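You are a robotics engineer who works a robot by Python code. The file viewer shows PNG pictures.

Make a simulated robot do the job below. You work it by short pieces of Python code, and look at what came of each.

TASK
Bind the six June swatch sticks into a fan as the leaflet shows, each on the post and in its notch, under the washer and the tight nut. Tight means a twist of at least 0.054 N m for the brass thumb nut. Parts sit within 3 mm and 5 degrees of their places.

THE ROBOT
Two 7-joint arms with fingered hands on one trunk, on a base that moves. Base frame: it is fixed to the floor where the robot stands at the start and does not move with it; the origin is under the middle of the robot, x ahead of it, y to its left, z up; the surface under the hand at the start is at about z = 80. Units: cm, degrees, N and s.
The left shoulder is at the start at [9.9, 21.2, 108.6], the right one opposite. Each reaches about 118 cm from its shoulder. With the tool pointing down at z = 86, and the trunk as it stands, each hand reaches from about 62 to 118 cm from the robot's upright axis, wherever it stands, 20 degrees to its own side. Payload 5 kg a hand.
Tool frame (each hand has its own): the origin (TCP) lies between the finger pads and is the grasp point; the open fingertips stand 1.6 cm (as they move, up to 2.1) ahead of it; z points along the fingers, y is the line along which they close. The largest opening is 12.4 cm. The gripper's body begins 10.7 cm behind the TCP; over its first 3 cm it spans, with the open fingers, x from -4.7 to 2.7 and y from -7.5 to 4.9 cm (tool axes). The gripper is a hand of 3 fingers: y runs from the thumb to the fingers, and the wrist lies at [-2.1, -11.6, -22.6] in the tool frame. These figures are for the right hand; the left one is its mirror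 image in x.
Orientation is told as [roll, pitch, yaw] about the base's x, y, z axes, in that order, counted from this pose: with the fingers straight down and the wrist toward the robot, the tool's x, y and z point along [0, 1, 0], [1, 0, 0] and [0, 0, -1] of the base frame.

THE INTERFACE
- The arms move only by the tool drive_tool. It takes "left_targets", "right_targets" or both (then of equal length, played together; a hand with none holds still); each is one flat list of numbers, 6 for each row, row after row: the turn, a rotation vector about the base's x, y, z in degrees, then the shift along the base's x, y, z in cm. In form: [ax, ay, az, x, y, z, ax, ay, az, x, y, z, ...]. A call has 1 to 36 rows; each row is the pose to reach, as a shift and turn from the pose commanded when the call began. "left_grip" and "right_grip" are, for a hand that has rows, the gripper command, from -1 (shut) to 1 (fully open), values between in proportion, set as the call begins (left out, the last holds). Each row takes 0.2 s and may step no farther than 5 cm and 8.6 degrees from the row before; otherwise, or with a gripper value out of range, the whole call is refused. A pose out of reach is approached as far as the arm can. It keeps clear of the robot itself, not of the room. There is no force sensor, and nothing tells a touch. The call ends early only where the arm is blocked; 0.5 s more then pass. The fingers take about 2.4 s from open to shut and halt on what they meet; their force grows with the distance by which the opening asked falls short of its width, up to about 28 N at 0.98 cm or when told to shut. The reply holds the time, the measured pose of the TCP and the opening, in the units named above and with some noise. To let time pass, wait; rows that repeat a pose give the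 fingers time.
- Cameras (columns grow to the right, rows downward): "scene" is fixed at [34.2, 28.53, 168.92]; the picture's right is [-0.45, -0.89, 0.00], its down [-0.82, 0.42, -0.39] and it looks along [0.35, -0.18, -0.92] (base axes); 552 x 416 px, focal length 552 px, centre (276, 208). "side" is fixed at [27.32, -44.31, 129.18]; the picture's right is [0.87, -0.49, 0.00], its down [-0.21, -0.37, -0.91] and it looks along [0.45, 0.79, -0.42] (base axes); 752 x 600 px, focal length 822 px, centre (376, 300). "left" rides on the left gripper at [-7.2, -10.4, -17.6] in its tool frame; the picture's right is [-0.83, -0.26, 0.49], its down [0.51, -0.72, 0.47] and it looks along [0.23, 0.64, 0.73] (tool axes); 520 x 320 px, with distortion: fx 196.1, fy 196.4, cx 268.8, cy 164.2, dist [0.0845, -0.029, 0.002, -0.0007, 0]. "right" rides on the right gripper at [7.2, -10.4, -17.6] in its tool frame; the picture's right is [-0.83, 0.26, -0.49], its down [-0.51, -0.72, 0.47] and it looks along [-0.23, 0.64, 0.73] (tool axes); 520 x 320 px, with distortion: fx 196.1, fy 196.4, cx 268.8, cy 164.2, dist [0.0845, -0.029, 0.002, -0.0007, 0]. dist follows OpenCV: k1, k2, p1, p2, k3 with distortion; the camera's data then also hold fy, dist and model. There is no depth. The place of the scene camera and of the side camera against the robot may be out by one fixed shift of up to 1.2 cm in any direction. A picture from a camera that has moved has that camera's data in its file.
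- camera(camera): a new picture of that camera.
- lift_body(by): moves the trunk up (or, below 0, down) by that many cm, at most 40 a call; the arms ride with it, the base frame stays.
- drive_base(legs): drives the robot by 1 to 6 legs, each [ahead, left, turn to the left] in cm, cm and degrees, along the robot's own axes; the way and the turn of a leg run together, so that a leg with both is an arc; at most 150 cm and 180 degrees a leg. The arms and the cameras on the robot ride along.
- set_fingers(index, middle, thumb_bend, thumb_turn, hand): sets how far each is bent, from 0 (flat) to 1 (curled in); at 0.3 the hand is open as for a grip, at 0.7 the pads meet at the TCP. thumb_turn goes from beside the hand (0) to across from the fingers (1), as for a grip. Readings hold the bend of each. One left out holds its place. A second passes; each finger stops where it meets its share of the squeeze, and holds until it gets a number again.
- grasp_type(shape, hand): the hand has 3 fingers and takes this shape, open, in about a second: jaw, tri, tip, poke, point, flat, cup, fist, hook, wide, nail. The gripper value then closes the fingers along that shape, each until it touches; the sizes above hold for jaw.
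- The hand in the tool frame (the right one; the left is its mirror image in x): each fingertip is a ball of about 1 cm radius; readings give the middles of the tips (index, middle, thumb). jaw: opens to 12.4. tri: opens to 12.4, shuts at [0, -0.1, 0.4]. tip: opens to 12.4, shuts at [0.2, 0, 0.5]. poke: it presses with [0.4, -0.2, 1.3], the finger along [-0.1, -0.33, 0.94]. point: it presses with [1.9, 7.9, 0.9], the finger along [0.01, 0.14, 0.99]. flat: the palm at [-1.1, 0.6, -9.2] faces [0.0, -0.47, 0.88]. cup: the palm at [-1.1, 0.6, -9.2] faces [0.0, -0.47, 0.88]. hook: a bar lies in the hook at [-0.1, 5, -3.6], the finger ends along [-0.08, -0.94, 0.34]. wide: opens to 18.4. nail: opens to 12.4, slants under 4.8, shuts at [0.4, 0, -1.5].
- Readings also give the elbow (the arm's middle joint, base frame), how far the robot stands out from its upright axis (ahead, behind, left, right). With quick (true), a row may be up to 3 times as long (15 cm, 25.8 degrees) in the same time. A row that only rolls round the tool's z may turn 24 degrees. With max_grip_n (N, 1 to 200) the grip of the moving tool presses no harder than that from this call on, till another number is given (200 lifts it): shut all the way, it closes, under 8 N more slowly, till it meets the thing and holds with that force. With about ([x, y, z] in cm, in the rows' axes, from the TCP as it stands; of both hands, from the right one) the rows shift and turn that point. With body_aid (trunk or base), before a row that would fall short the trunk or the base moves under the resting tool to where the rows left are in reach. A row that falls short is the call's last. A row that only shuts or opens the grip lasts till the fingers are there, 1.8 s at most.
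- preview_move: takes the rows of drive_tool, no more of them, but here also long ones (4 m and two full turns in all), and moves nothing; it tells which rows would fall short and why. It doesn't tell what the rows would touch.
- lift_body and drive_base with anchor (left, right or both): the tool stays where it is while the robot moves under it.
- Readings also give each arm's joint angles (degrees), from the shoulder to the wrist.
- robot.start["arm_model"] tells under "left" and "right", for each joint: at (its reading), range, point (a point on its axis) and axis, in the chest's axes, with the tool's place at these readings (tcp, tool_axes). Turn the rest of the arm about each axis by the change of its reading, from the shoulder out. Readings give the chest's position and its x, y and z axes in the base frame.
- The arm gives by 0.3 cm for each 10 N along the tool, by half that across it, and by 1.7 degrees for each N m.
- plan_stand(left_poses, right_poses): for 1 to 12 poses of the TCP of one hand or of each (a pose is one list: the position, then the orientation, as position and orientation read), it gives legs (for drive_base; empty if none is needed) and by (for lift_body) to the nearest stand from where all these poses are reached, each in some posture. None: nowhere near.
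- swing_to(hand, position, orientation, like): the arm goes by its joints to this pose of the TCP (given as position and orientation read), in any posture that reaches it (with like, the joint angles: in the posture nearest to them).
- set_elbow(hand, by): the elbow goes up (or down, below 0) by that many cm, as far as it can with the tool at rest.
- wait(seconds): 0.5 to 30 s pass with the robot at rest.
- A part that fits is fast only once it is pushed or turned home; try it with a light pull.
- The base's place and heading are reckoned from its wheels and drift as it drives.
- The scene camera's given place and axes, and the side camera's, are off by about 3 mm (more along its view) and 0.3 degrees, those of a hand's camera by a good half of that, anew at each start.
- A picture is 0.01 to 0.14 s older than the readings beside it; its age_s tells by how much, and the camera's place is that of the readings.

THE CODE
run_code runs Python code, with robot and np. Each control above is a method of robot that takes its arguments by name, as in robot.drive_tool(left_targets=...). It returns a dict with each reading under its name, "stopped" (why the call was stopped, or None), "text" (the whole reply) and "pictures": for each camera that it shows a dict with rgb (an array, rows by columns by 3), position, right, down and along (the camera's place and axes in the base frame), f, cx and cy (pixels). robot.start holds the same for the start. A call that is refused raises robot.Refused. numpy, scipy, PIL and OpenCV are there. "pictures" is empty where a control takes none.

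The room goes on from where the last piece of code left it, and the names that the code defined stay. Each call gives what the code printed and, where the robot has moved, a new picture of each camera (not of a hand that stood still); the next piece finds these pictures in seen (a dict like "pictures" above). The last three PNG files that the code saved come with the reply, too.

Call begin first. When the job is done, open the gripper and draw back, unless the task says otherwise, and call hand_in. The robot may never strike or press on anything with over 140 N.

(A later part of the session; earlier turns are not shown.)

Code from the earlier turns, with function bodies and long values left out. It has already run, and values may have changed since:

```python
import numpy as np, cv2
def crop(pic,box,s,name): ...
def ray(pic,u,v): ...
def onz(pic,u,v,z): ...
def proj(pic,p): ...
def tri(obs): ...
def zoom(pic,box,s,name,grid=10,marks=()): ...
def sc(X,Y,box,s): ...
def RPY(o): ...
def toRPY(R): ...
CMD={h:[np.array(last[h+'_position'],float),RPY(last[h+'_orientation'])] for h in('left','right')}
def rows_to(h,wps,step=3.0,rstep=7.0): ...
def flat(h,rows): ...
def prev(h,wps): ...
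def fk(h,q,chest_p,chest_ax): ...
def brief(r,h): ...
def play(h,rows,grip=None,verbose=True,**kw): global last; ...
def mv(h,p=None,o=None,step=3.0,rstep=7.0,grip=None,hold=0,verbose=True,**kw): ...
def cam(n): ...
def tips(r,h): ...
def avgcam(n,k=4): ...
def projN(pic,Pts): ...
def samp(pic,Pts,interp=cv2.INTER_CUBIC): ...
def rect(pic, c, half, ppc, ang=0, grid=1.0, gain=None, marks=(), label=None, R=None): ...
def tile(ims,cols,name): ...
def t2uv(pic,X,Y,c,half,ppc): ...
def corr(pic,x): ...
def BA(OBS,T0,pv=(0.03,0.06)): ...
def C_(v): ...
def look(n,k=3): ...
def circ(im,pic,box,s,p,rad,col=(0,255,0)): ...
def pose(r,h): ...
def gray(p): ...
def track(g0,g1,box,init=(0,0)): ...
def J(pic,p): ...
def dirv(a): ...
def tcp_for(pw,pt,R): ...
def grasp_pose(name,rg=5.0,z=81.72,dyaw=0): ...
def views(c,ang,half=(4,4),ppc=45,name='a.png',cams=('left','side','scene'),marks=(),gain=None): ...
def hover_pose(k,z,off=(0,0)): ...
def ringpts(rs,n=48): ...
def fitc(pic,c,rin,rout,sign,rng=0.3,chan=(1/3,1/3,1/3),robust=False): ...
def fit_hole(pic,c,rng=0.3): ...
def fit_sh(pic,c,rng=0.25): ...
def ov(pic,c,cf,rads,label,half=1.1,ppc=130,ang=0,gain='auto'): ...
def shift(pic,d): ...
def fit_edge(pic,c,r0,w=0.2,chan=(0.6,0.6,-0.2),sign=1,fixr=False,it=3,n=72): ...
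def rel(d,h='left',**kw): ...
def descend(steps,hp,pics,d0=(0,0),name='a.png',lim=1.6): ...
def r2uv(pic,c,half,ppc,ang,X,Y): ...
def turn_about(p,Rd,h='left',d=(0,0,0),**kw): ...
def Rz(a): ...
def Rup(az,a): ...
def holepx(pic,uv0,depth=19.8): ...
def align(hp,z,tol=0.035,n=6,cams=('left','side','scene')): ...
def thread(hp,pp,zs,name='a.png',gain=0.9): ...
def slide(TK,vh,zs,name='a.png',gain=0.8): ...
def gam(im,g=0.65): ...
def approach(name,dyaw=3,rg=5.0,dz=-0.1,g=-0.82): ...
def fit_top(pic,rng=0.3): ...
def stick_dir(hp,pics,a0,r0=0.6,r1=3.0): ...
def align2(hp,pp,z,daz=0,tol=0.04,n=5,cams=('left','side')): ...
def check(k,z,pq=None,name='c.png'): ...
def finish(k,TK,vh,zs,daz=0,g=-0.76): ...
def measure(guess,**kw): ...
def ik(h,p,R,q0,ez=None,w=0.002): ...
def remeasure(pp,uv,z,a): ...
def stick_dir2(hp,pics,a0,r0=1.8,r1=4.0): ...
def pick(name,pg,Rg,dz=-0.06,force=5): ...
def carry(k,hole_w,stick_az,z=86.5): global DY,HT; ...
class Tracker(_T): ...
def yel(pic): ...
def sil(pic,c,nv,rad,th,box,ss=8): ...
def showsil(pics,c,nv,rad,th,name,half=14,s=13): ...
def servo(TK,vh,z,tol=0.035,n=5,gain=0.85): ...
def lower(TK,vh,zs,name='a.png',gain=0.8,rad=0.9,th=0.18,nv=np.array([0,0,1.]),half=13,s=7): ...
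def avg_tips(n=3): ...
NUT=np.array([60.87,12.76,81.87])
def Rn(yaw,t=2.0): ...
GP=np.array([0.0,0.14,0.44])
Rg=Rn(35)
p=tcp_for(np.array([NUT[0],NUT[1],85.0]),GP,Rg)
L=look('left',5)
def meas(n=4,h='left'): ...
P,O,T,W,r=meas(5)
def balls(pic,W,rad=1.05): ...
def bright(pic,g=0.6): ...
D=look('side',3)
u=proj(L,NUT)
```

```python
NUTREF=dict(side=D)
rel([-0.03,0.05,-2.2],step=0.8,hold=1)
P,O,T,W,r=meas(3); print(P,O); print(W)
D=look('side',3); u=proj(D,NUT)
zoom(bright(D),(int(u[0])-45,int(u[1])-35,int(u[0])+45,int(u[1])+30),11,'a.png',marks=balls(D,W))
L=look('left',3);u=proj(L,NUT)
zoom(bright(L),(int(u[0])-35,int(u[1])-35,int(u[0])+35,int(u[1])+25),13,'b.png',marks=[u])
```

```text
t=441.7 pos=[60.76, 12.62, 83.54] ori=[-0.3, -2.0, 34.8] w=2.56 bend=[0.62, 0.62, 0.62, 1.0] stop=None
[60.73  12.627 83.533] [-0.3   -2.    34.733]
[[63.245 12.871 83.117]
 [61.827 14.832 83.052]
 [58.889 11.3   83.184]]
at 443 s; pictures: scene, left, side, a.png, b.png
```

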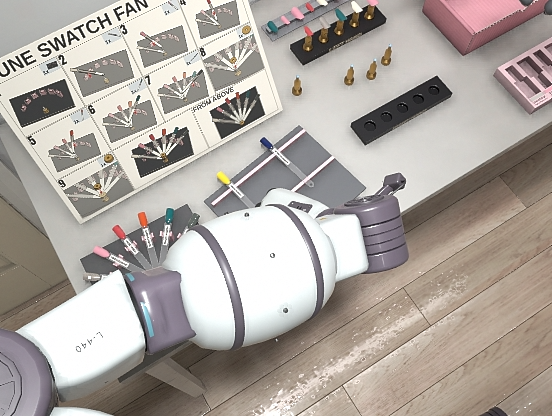

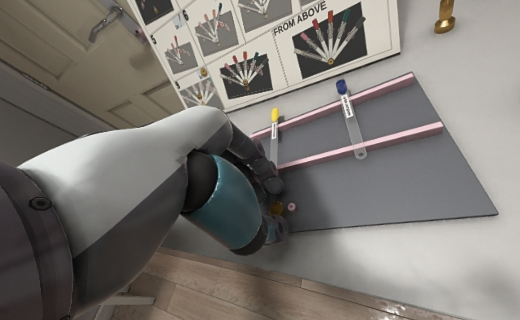

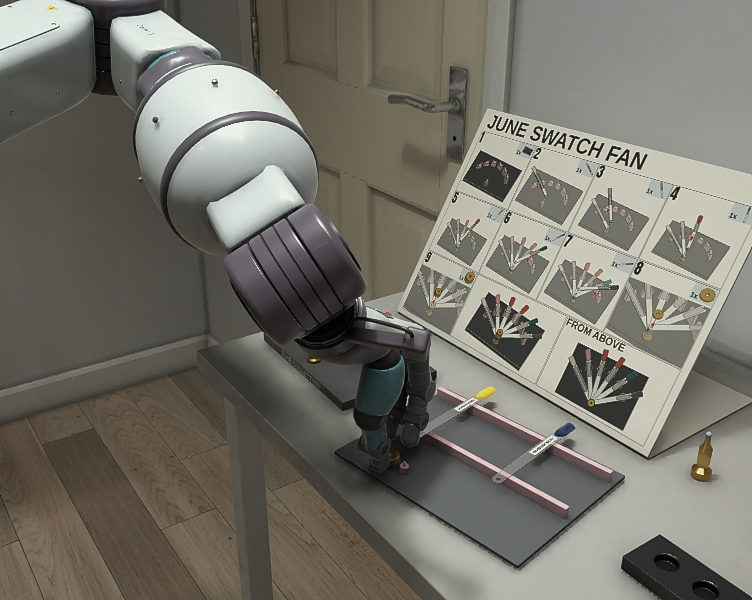

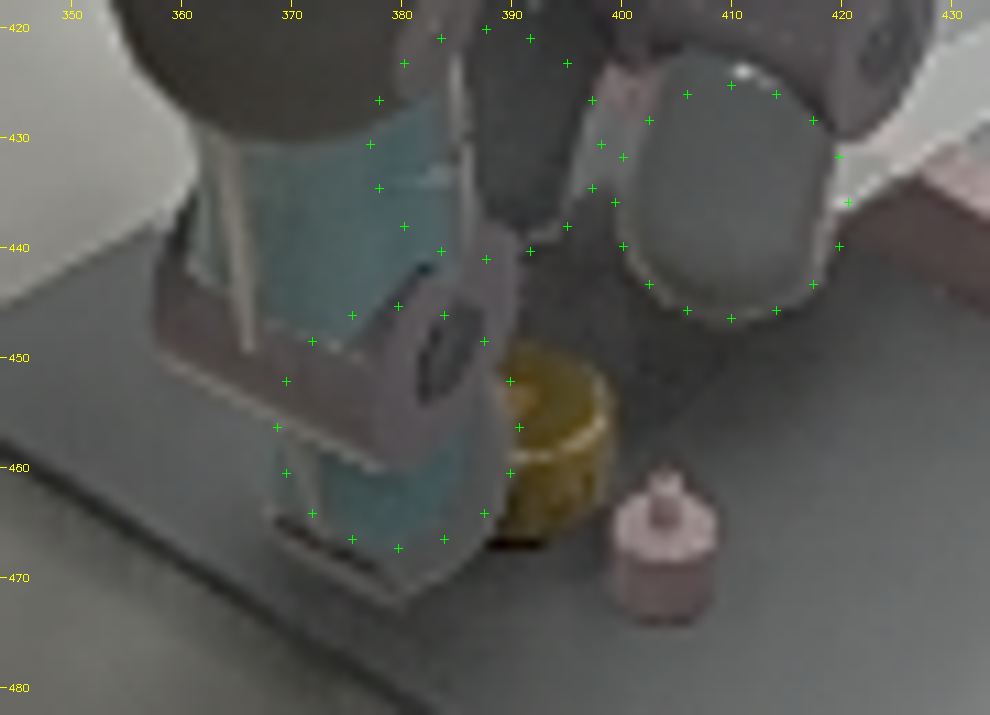

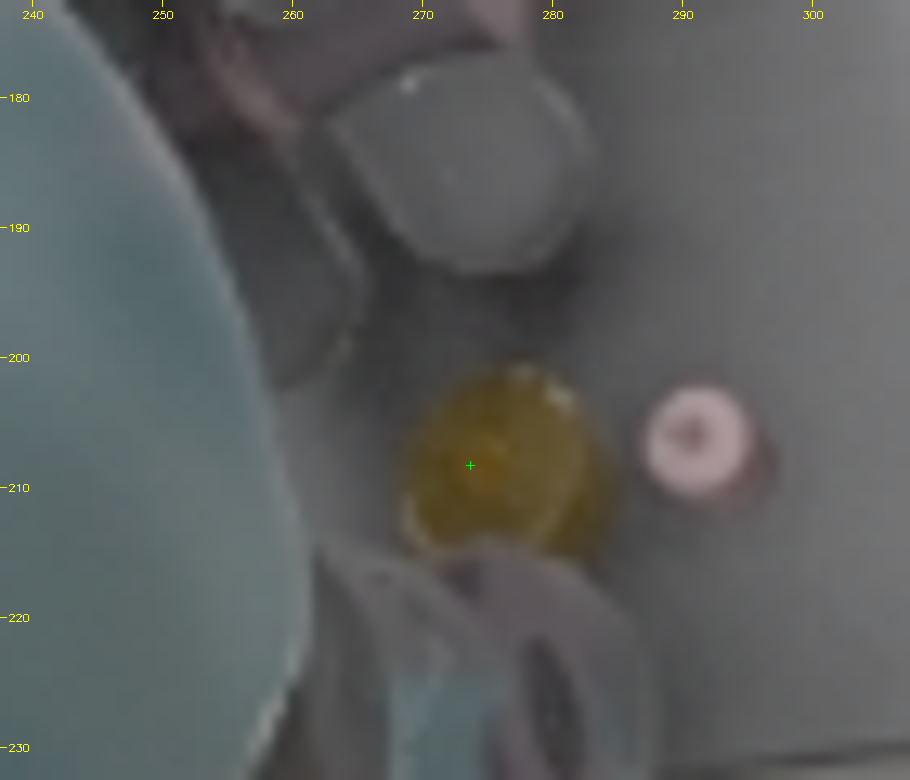

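```python
print(CMD['left'][0])
rel([-0.03,0.0,-1.1],step=0.4,hold=3)
P,O,T,W,r=meas(3); print(CMD['left'][0],P,O,r['left_joint angles'],r['chest position']); print(W)
D=look('side',3); u=proj(D,NUT)
zoom(bright(D),(int(u[0])-45,int(u[1])-30,int(u[0])+45,int(u[1])+35),11,'a.png',marks=balls(D,W))
L=look('left',3);u=proj(L,NUT)
zoom(bright(L),(int(u[0])-35,int(u[1])-35,int(u[0])+35,int(u[1])+25),13,'b.png',marks=[u])
```

```text
[60.713 12.721 83.235]
t=444.5 pos=[60.61, 12.64, 82.23] ori=[-0.3, -2.0, 34.8] w=2.57 bend=[0.62, 0.62, 0.62, 1.0] stop=None
[60.683 12.721 82.135] [60.617 12.63  82.23 ] [-0.3 -2.  34.7] [-42.1, 139.8, 66.9, 134.3, 56.2, -97.5, 130.1] [7.85, -0.01, 111.75]
[[63.132 12.872 81.813]
 [61.715 14.835 81.749]
 [58.775 11.304 81.881]]
at 446 s; pictures: scene, left, side, a.png, b.png
```

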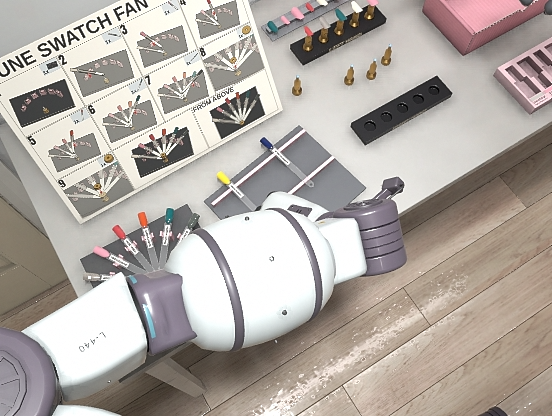

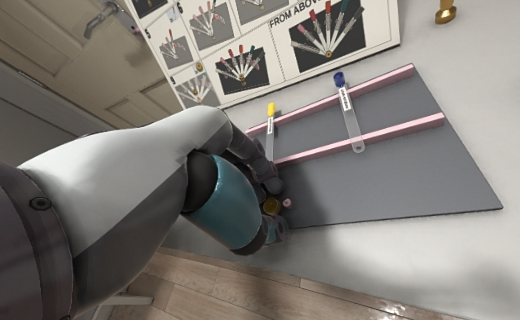

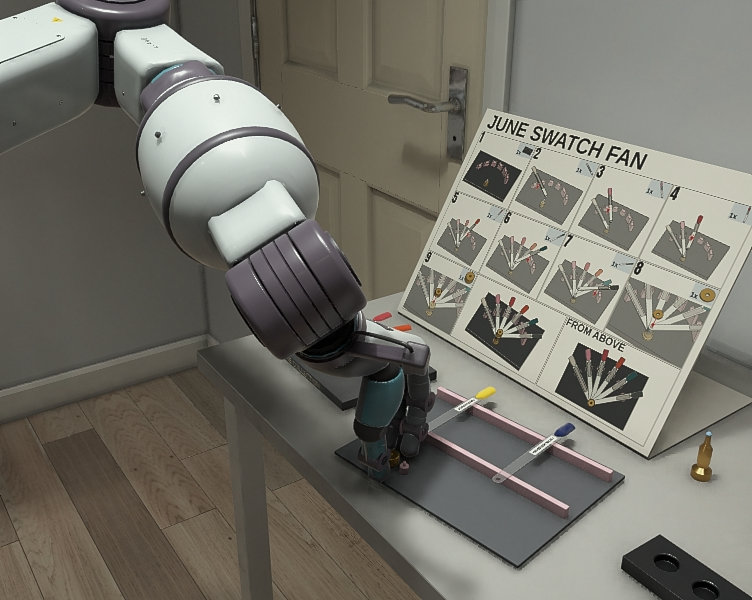

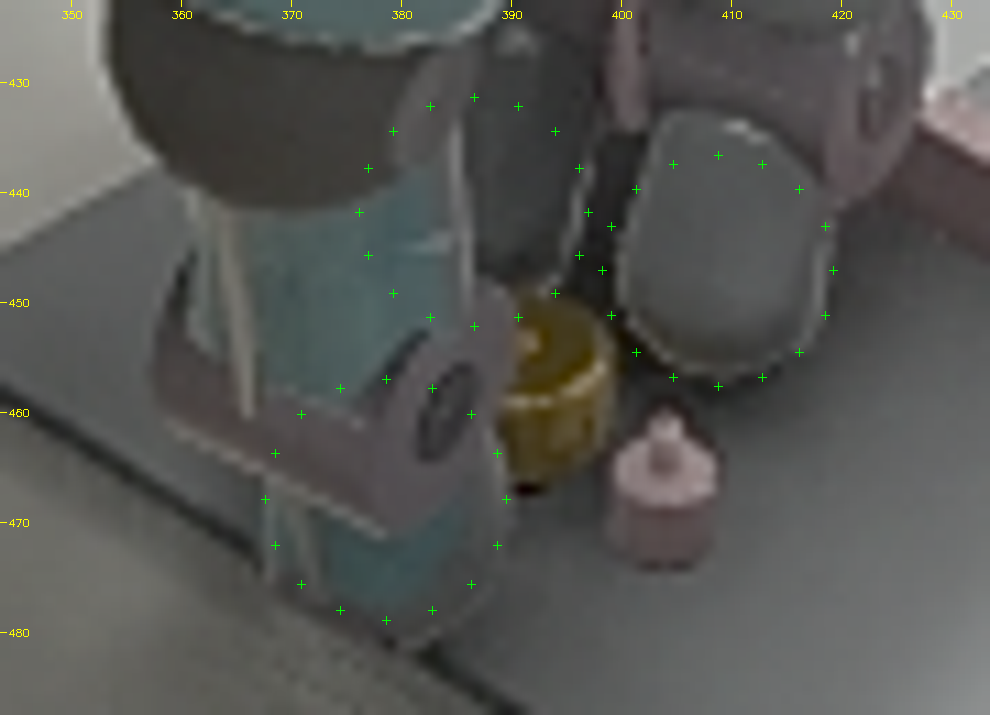

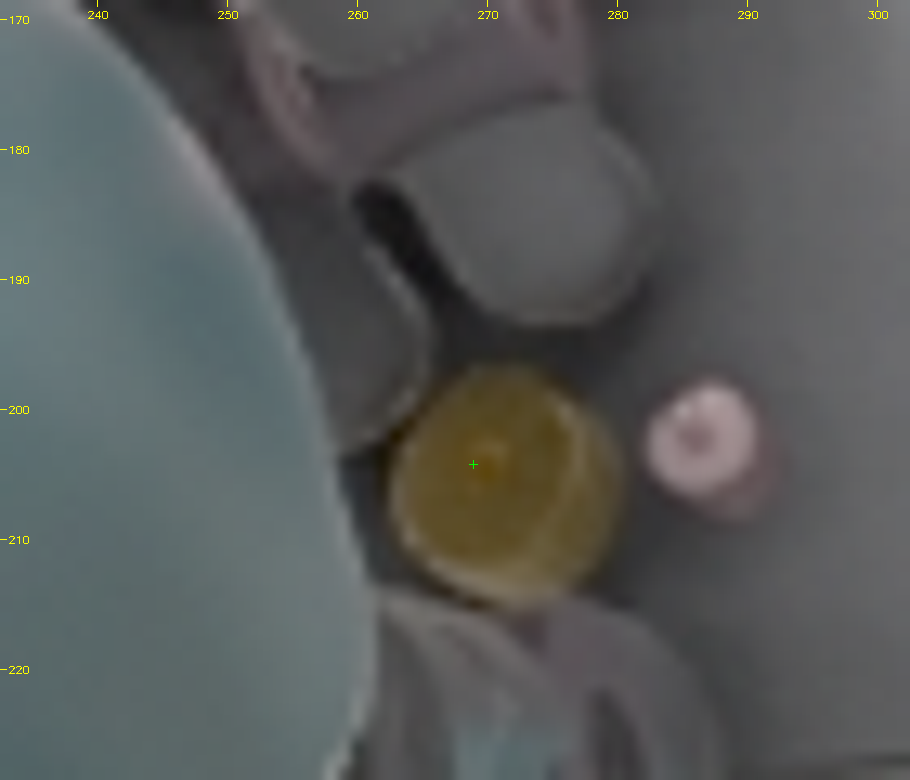

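```python
rel([0.02,0.0,-0.25],step=0.1,hold=3)
P,O,T,W,r=meas(4); print(CMD['left'][0],P,O); print(T); print(W)
D=look('side',3); u=proj(D,NUT)
zoom(bright(D),(int(u[0])-45,int(u[1])-30,int(u[0])+45,int(u[1])+35),11,'a.png',marks=balls(D,W))
L=look('left',3);u=proj(L,NUT); L_pre=L
zoom(bright(L),(int(u[0])-35,int(u[1])-35,int(u[0])+35,int(u[1])+25),13,'b.png',marks=[u])
```

```text
t=447.3 pos=[60.69, 12.62, 82.12] ori=[-0.2, -2.1, 34.8] w=2.59 bend=[0.62, 0.62, 0.62, 1.0] stop=None
[60.703 12.721 81.885] [60.69  12.617 82.115] [-0.2  -2.1  34.75]
[[-1.245  2.175  0.495]
 [ 1.19   2.14   0.55 ]
 [-0.04  -2.28   0.27 ]]
[[63.201 12.842 81.704]
 [61.787 14.824 81.64 ]
 [58.849 11.291 81.762]]
at 449 s; pictures: scene, side, a.png, b.png
```

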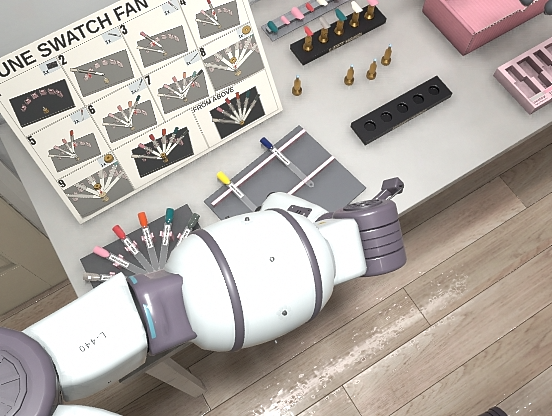

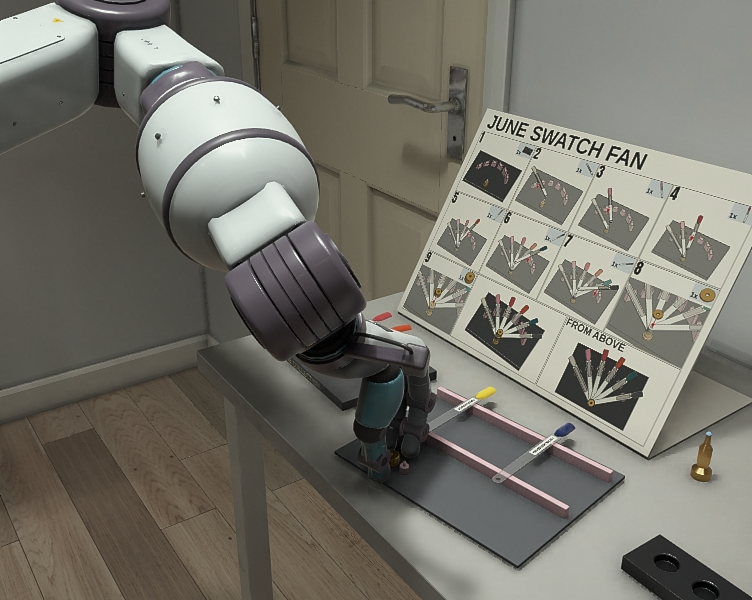

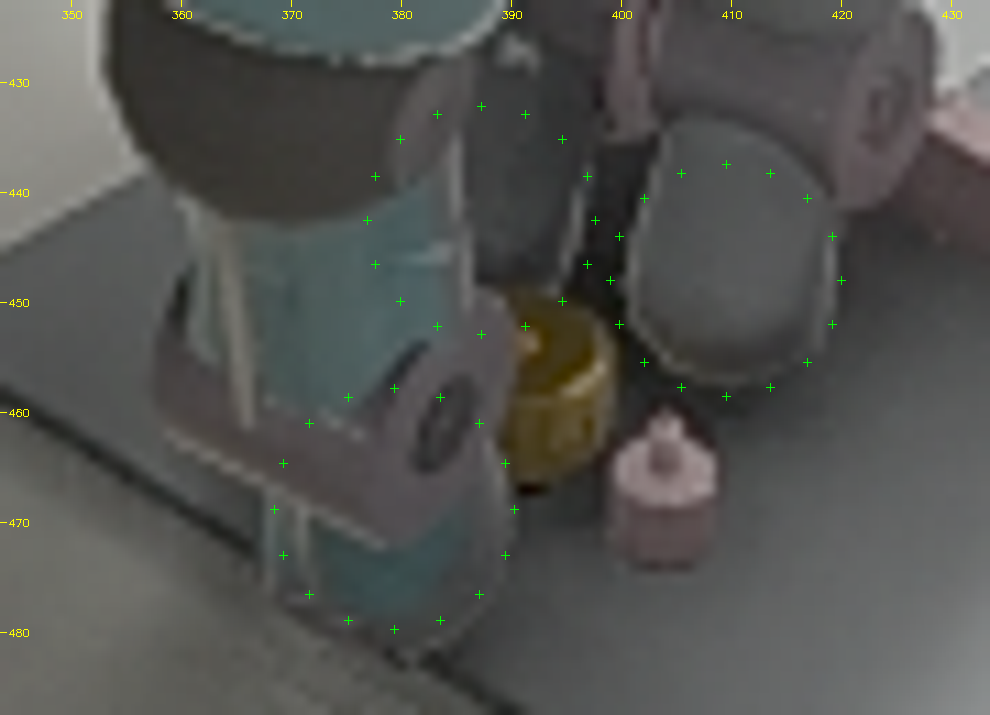

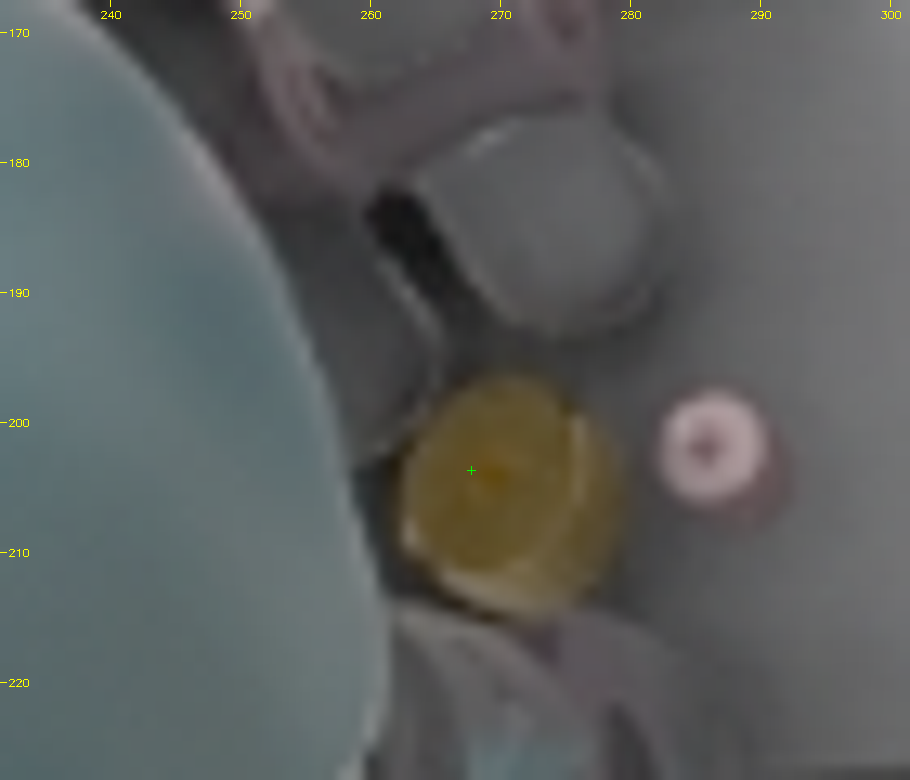

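```python
turn_about(np.array([62.5,13.83,81.67]),Rup(35,1.0),d=(0,0,-0.08),hold=3)
P,O,T,W,r=meas(4); print(CMD['left'][0],P,O); print(T); print(W)
D=look('side',3); u=proj(D,NUT)
zoom(bright(D),(int(u[0])-45,int(u[1])-30,int(u[0])+45,int(u[1])+35),11,'a.png',marks=balls(D,W))
L=look('left',3);u=proj(L,NUT); L_pre=L
zoom(bright(L),(int(u[0])-35,int(u[1])-35,int(u[0])+35,int(u[1])+25),13,'b.png',marks=[u])
```

```text
t=450.1 pos=[60.75, 12.55, 81.95] ori=[-0.1, -3.0, 34.9] w=2.53 bend=[0.62, 0.62, 0.61, 1.0] stop=None
[60.7   12.719 81.768] [60.767 12.49  82.035] [-0.1  -2.85 34.8 ]
[[-1.252  2.24   0.452]
 [ 1.19   2.14   0.55 ]
 [-0.007 -2.292  0.315]]
[[63.338 12.75  81.697]
 [61.867 14.702 81.59 ]
 [58.905 11.186 81.606]]
at 452 s; pictures: scene, side, a.png, b.png
```

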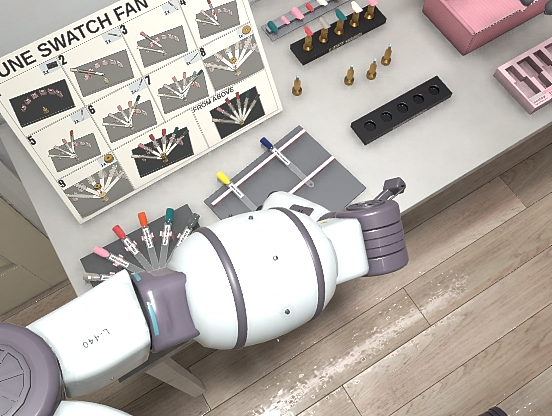

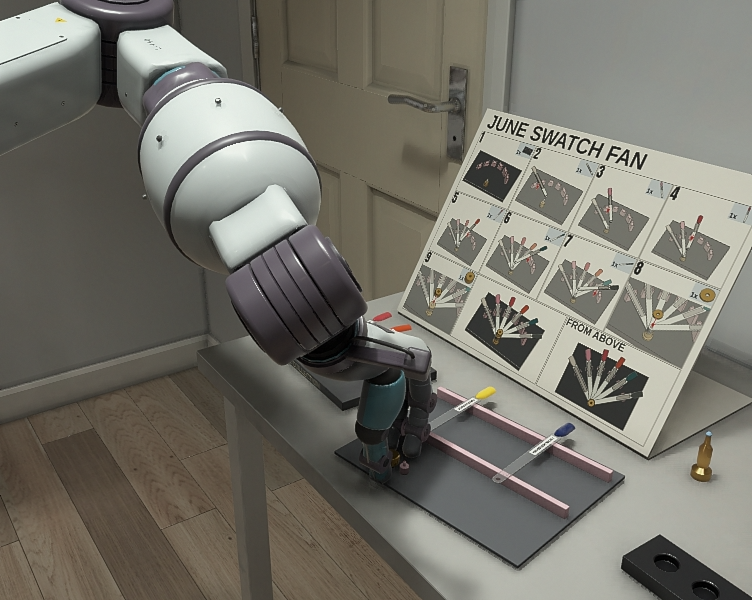

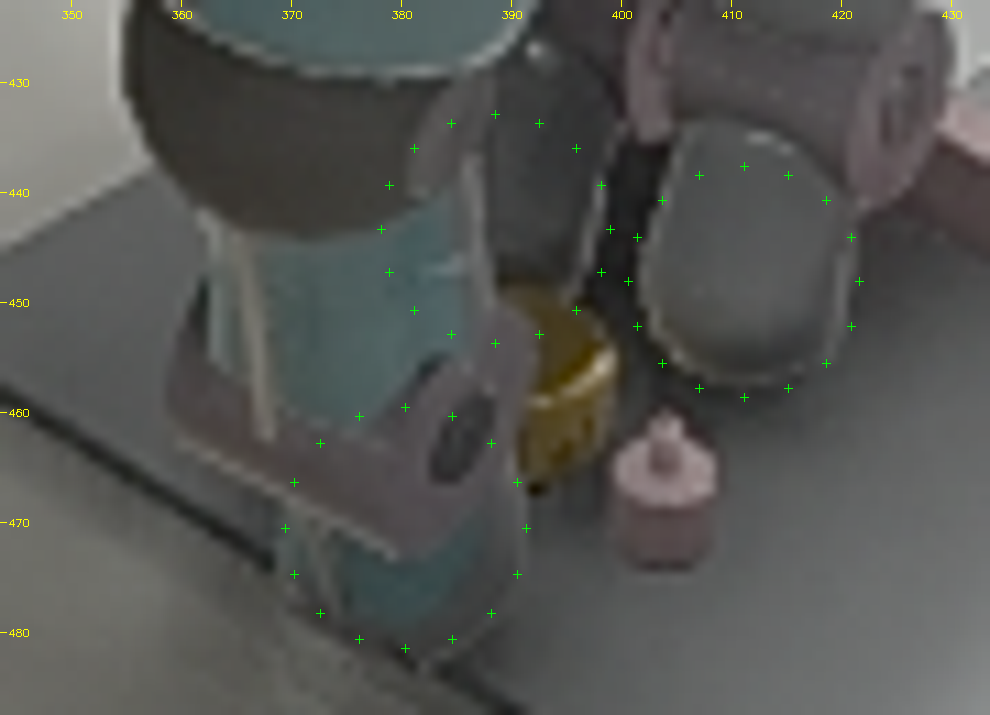

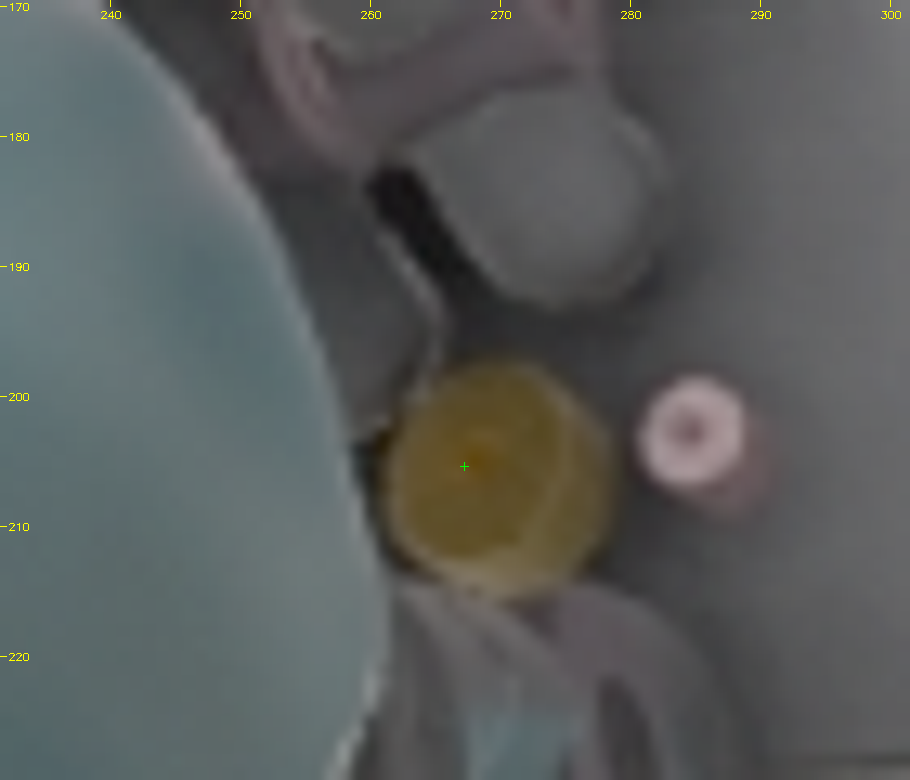

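```python
def nut_in_tool(P,O,c): return RPY(O).T@(np.array(c)-P)
for i in range(3):
    d=nut_in_tool(P,O,[60.87,12.76,81.63]); print('nut in tool',d.round(3))
    e=RPY(O)@np.array([d[0]-(-0.02),d[1]-0.24,0]); e[2]=0
    if np.linalg.norm(e)<0.06: break
    rel(0.8*e,step=0.1,hold=2,verbose=False)
    P,O,T,W,r=meas(4); print(CMD['left'][0],P,O, W[:,2])
print(T)
D=look('side',3); u=proj(D,NUT)
zoom(bright(D),(int(u[0])-45,int(u[1])-30,int(u[0])+45,int(u[1])+35),11,'a.png',marks=balls(D,W))
L=look('left',3);u=proj(L,NUT); L_pre=L
zoom(bright(L),(int(u[0])-35,int(u[1])-35,int(u[0])+35,int(u[1])+25),13,'b.png',marks=[u])
```

```text
nut in tool [0.164 0.218 0.416]
[60.601 12.83  81.768] [60.535 12.463 82.107] [-0.125 -2.775 34.925] [81.73  81.659 81.637]
nut in tool [0.053 0.421 0.498]
[60.687 12.961 81.768] [60.645 12.78  82.007] [-0.2   -2.9   34.975] [81.593 81.562 81.458]
nut in tool [-0.144  0.154  0.386]
[60.687 12.84  81.768] [60.612 12.657 82.093] [-0.05  -2.7   34.875] [81.769 81.723 81.712]
[[-1.19   2.065  0.422]
 [ 1.185  2.047  0.465]
 [ 0.01  -2.188  0.278]]
at 461 s; pictures: scene, side, a.png, b.png
```

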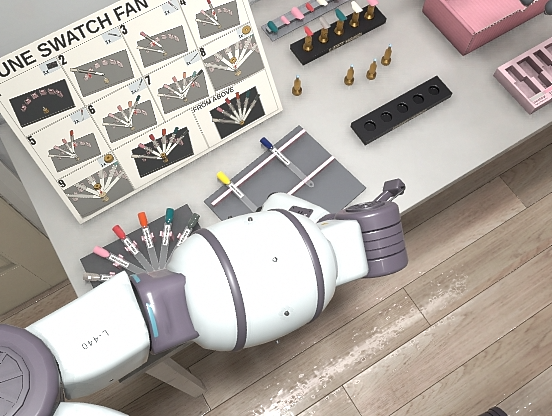

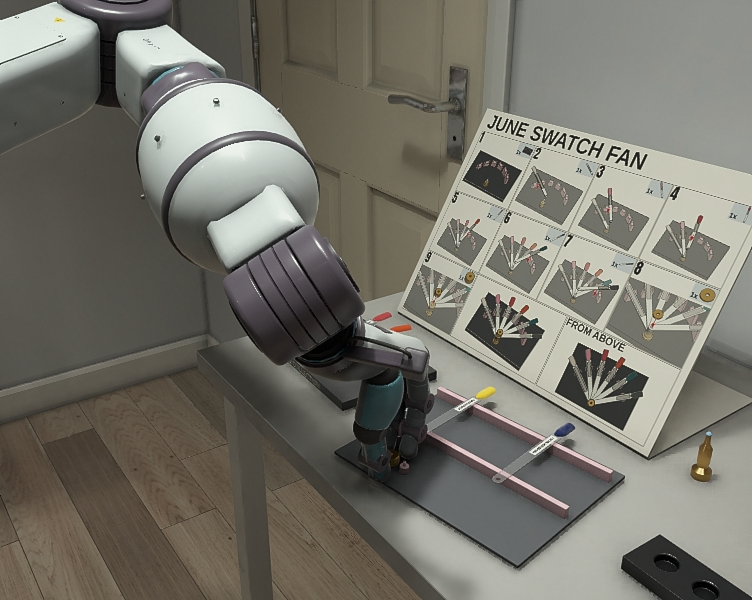

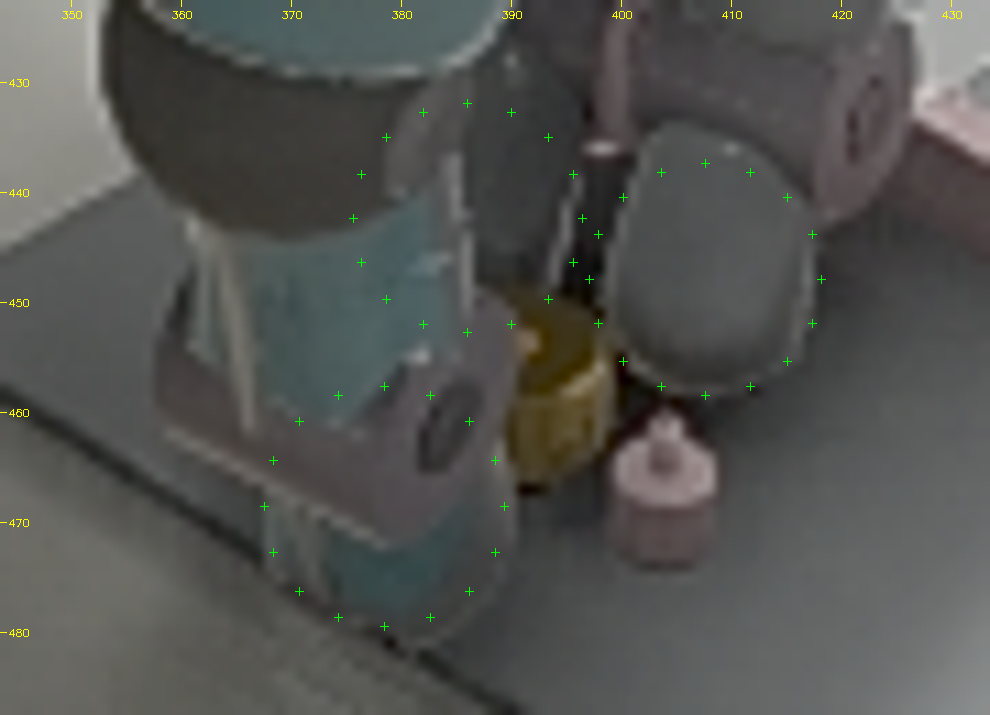

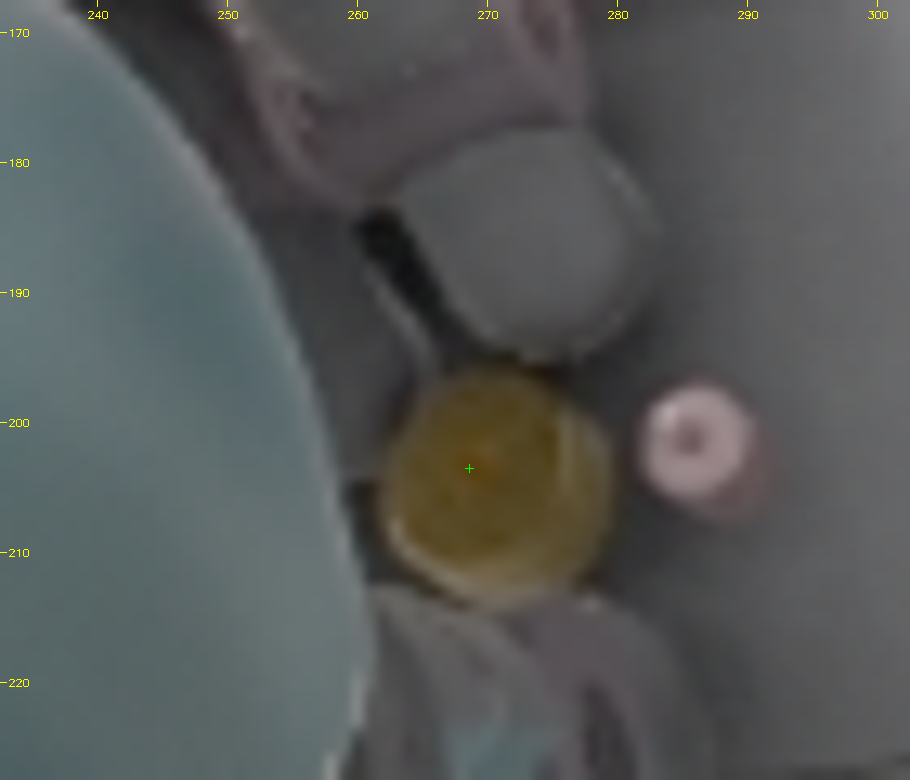

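```python
rel([0,0,0.15],step=0.1,hold=2)
P,O,T,W,r=meas(3); print(P,O,nut_in_tool(P,O,[60.87,12.76,81.63]),W[:,2]); print(T)
rel([0,0,0],grip=-1,hold=8,max_grip_n=6)
P,O,T,W,r=meas(3); print(P,O,nut_in_tool(P,O,[60.87,12.76,81.63]),W[:,2],r['left_width']); print(T)
D=look('side',3); u=proj(D,NUT)
zoom(bright(D),(int(u[0])-45,int(u[1])-30,int(u[0])+45,int(u[1])+35),11,'a.png',marks=balls(D,W))
L=look('left',3);u=proj(L,NUT); L_g=L
zoom(bright(L),(int(u[0])-35,int(u[1])-35,int(u[0])+35,int(u[1])+25),13,'b.png',marks=[u])
```

```text
t=462.2 pos=[60.61, 12.65, 82.12] ori=[0.0, -2.8, 34.9] w=2.44 bend=[0.64, 0.63, 0.62, 1.0] stop=None
[60.637 12.65  81.97 ] [ 0.    -2.867 34.9  ] [-0.043  0.237  0.352] [81.58  81.682 81.59 ]
[[-1.29  1.98  0.49]
 [ 1.2   2.02  0.39]
 [ 0.   -2.2   0.27]]
t=465.7 pos=[60.6, 12.63, 81.92] ori=[0.1, -2.6, 34.8] w=2.22 bend=[0.66, 0.66, 0.63, 1.0] stop=None
[60.6  12.63 81.92] [ 0.1 -2.6 34.8] [-0.048  0.282  0.303] [81.625 81.622 81.531] 2.22
[[-1.2   1.91  0.38]
 [ 1.2   1.76  0.38]
 [-0.06 -1.96  0.3 ]]
at 469 s; pictures: scene, side, a.png, b.png
```

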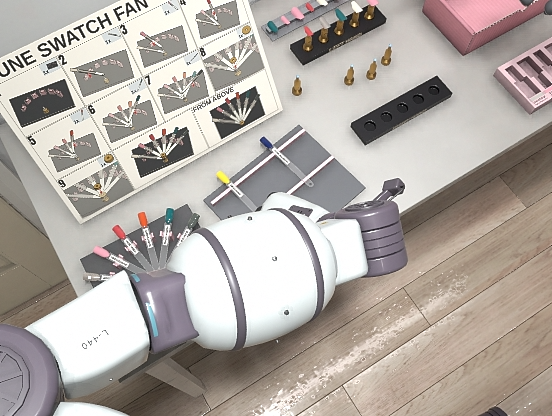

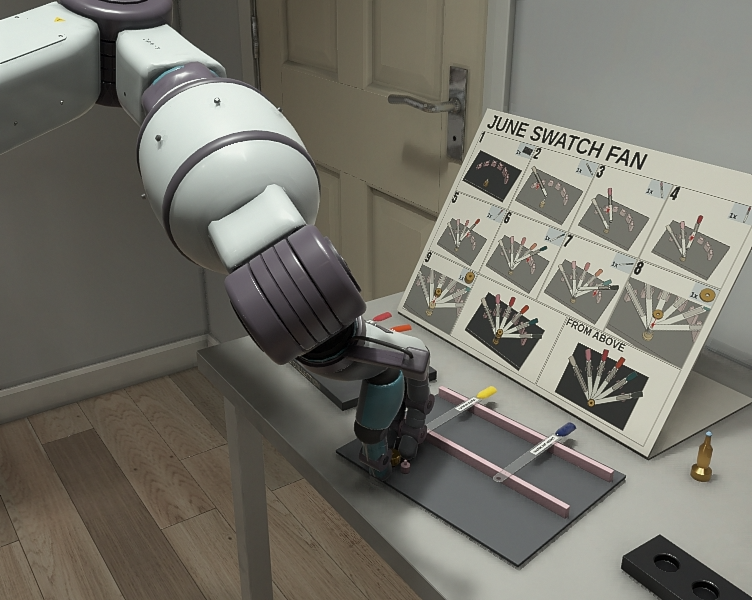

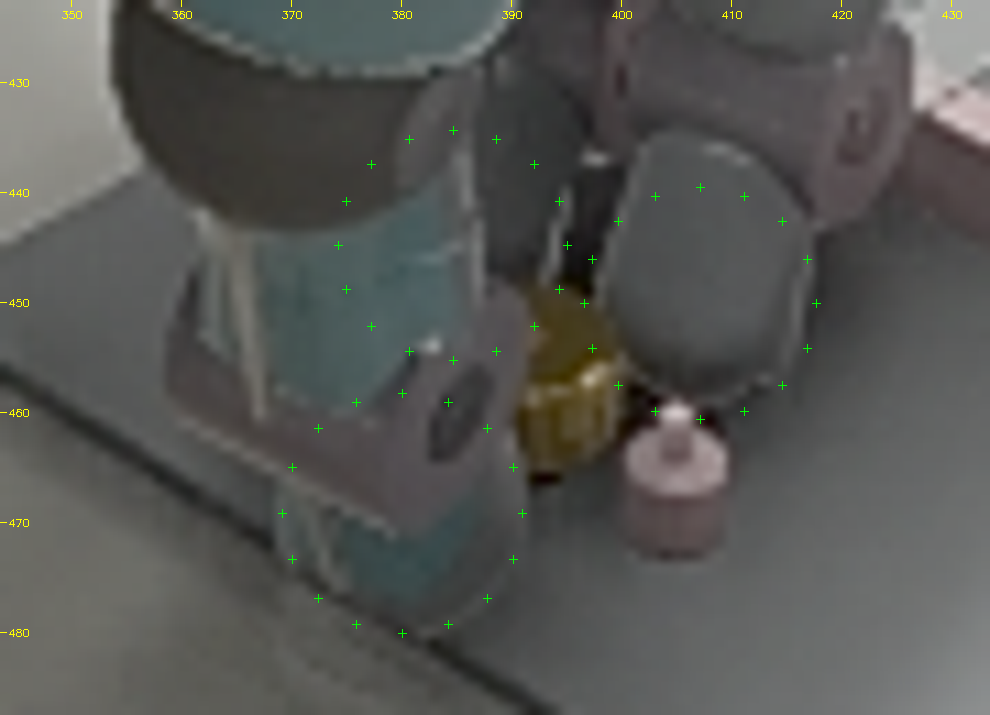

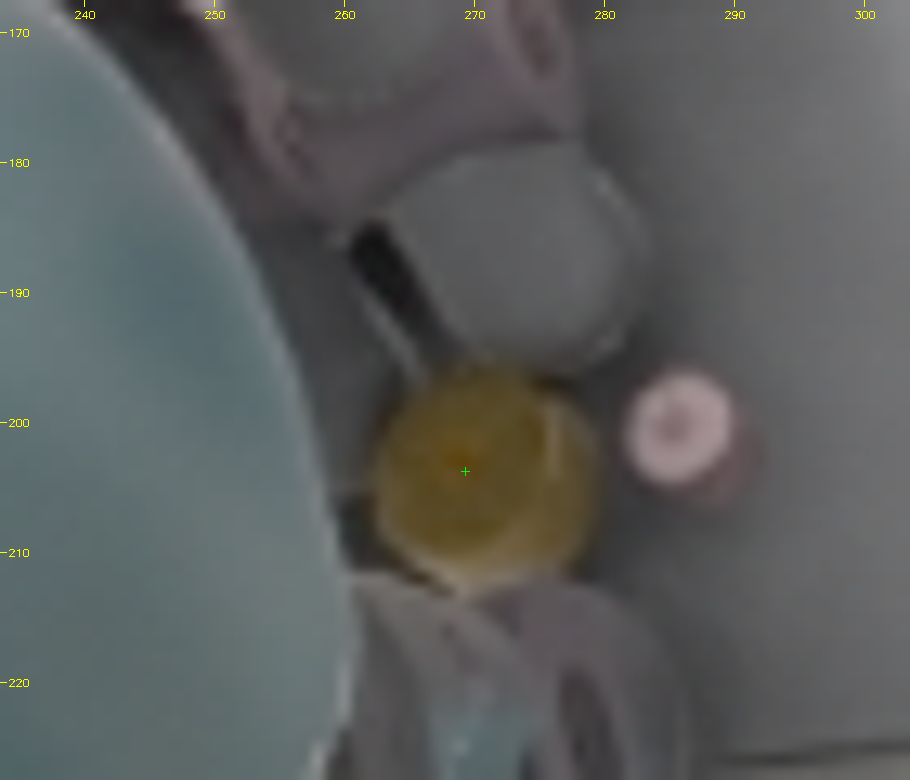

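```python
rel([0,0,0.15],step=0.05,hold=4)
P,O,T,W,r=meas(3); print(CMD['left'][0],P,O,W[:,2],r['left_width']); print(T)
D=look('side',3); u=proj(D,NUT)
zoom(bright(D),(int(u[0])-45,int(u[1])-30,int(u[0])+45,int(u[1])+35),11,'a.png',marks=balls(D,W))
L=look('left',3);u=proj(L,NUT); L_g=L
zoom(bright(L),(234,168,304,228),13,'b.png',marks=[u])
```

```text
t=472.7 pos=[60.58, 12.7, 82.16] ori=[0.1, -2.8, 34.9] w=2.17 bend=[0.66, 0.66, 0.63, 1.0] stop=None
[60.687 12.84  82.068] [60.58 12.7  82.17] [ 0.1 -2.8 34.9] [81.882 81.879 81.864] 2.17
[[-1.2   1.91  0.38]
 [ 1.2   1.76  0.38]
 [ 0.03 -1.77  0.22]]
at 476 s; pictures: scene, side, a.png, b.png
```

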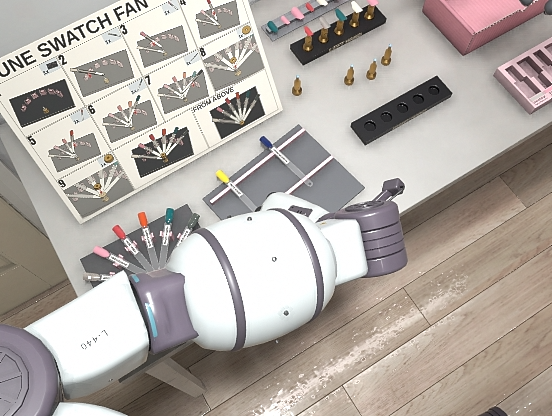

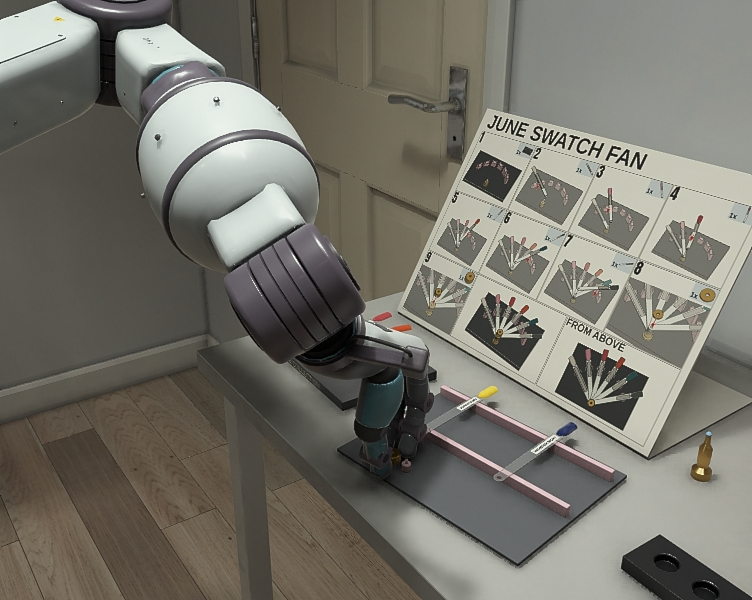

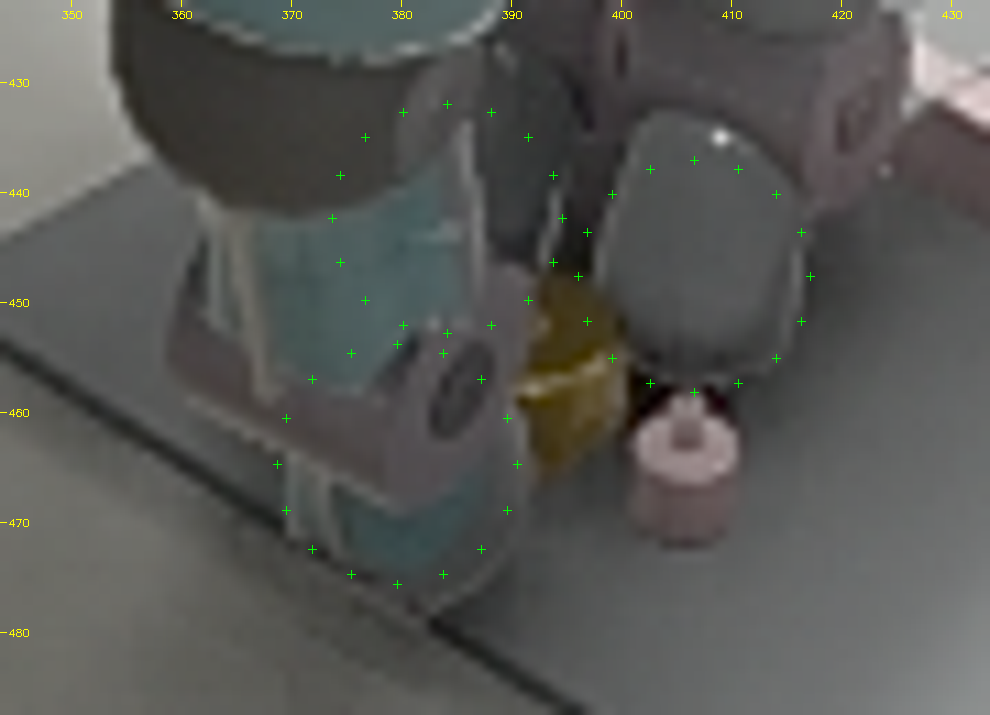

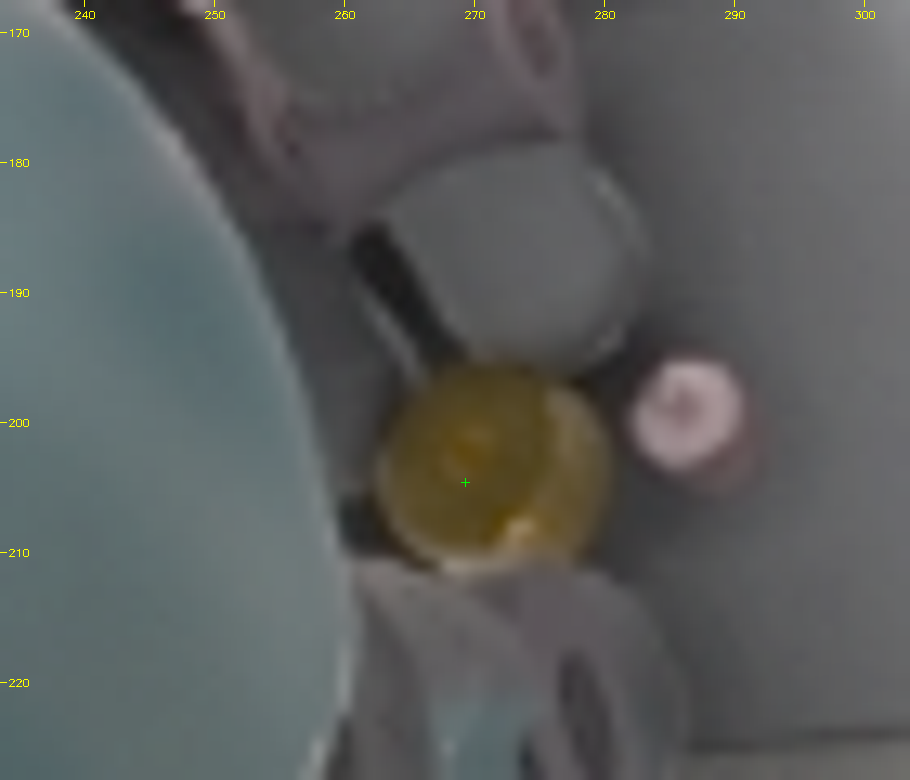

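```python
rel([0,0,0.8],step=0.15,hold=2)
P,O,T,W,r=meas(1); print(CMD['left'][0],P,O,W[:,2],r['left_width']); print(T)
D=look('side',3); u=proj(D,NUT)
zoom(bright(D),(int(u[0])-45,int(u[1])-30,int(u[0])+45,int(u[1])+35),11,'a.png')
L=look('left',3);u=proj(L,NUT); L_g=L
zoom(bright(L),(234,168,304,228),13,'b.png')
```

```text
t=479.9 pos=[60.7, 12.76, 83.12] ori=[0.1, -2.8, 34.9] w=0.48 bend=[0.7, 0.7, 0.68, 1.0] stop=None
[60.687 12.84  82.868] [60.7  12.75 83.14] [ 0.1 -2.8 34.9] [82.797 82.664 82.747] 0.39
[[-1.16  1.    0.39]
 [ 1.32  1.04  0.53]
 [-0.04 -1.1   0.34]]
at 480 s; pictures: scene, left, side, a.png, b.png
```

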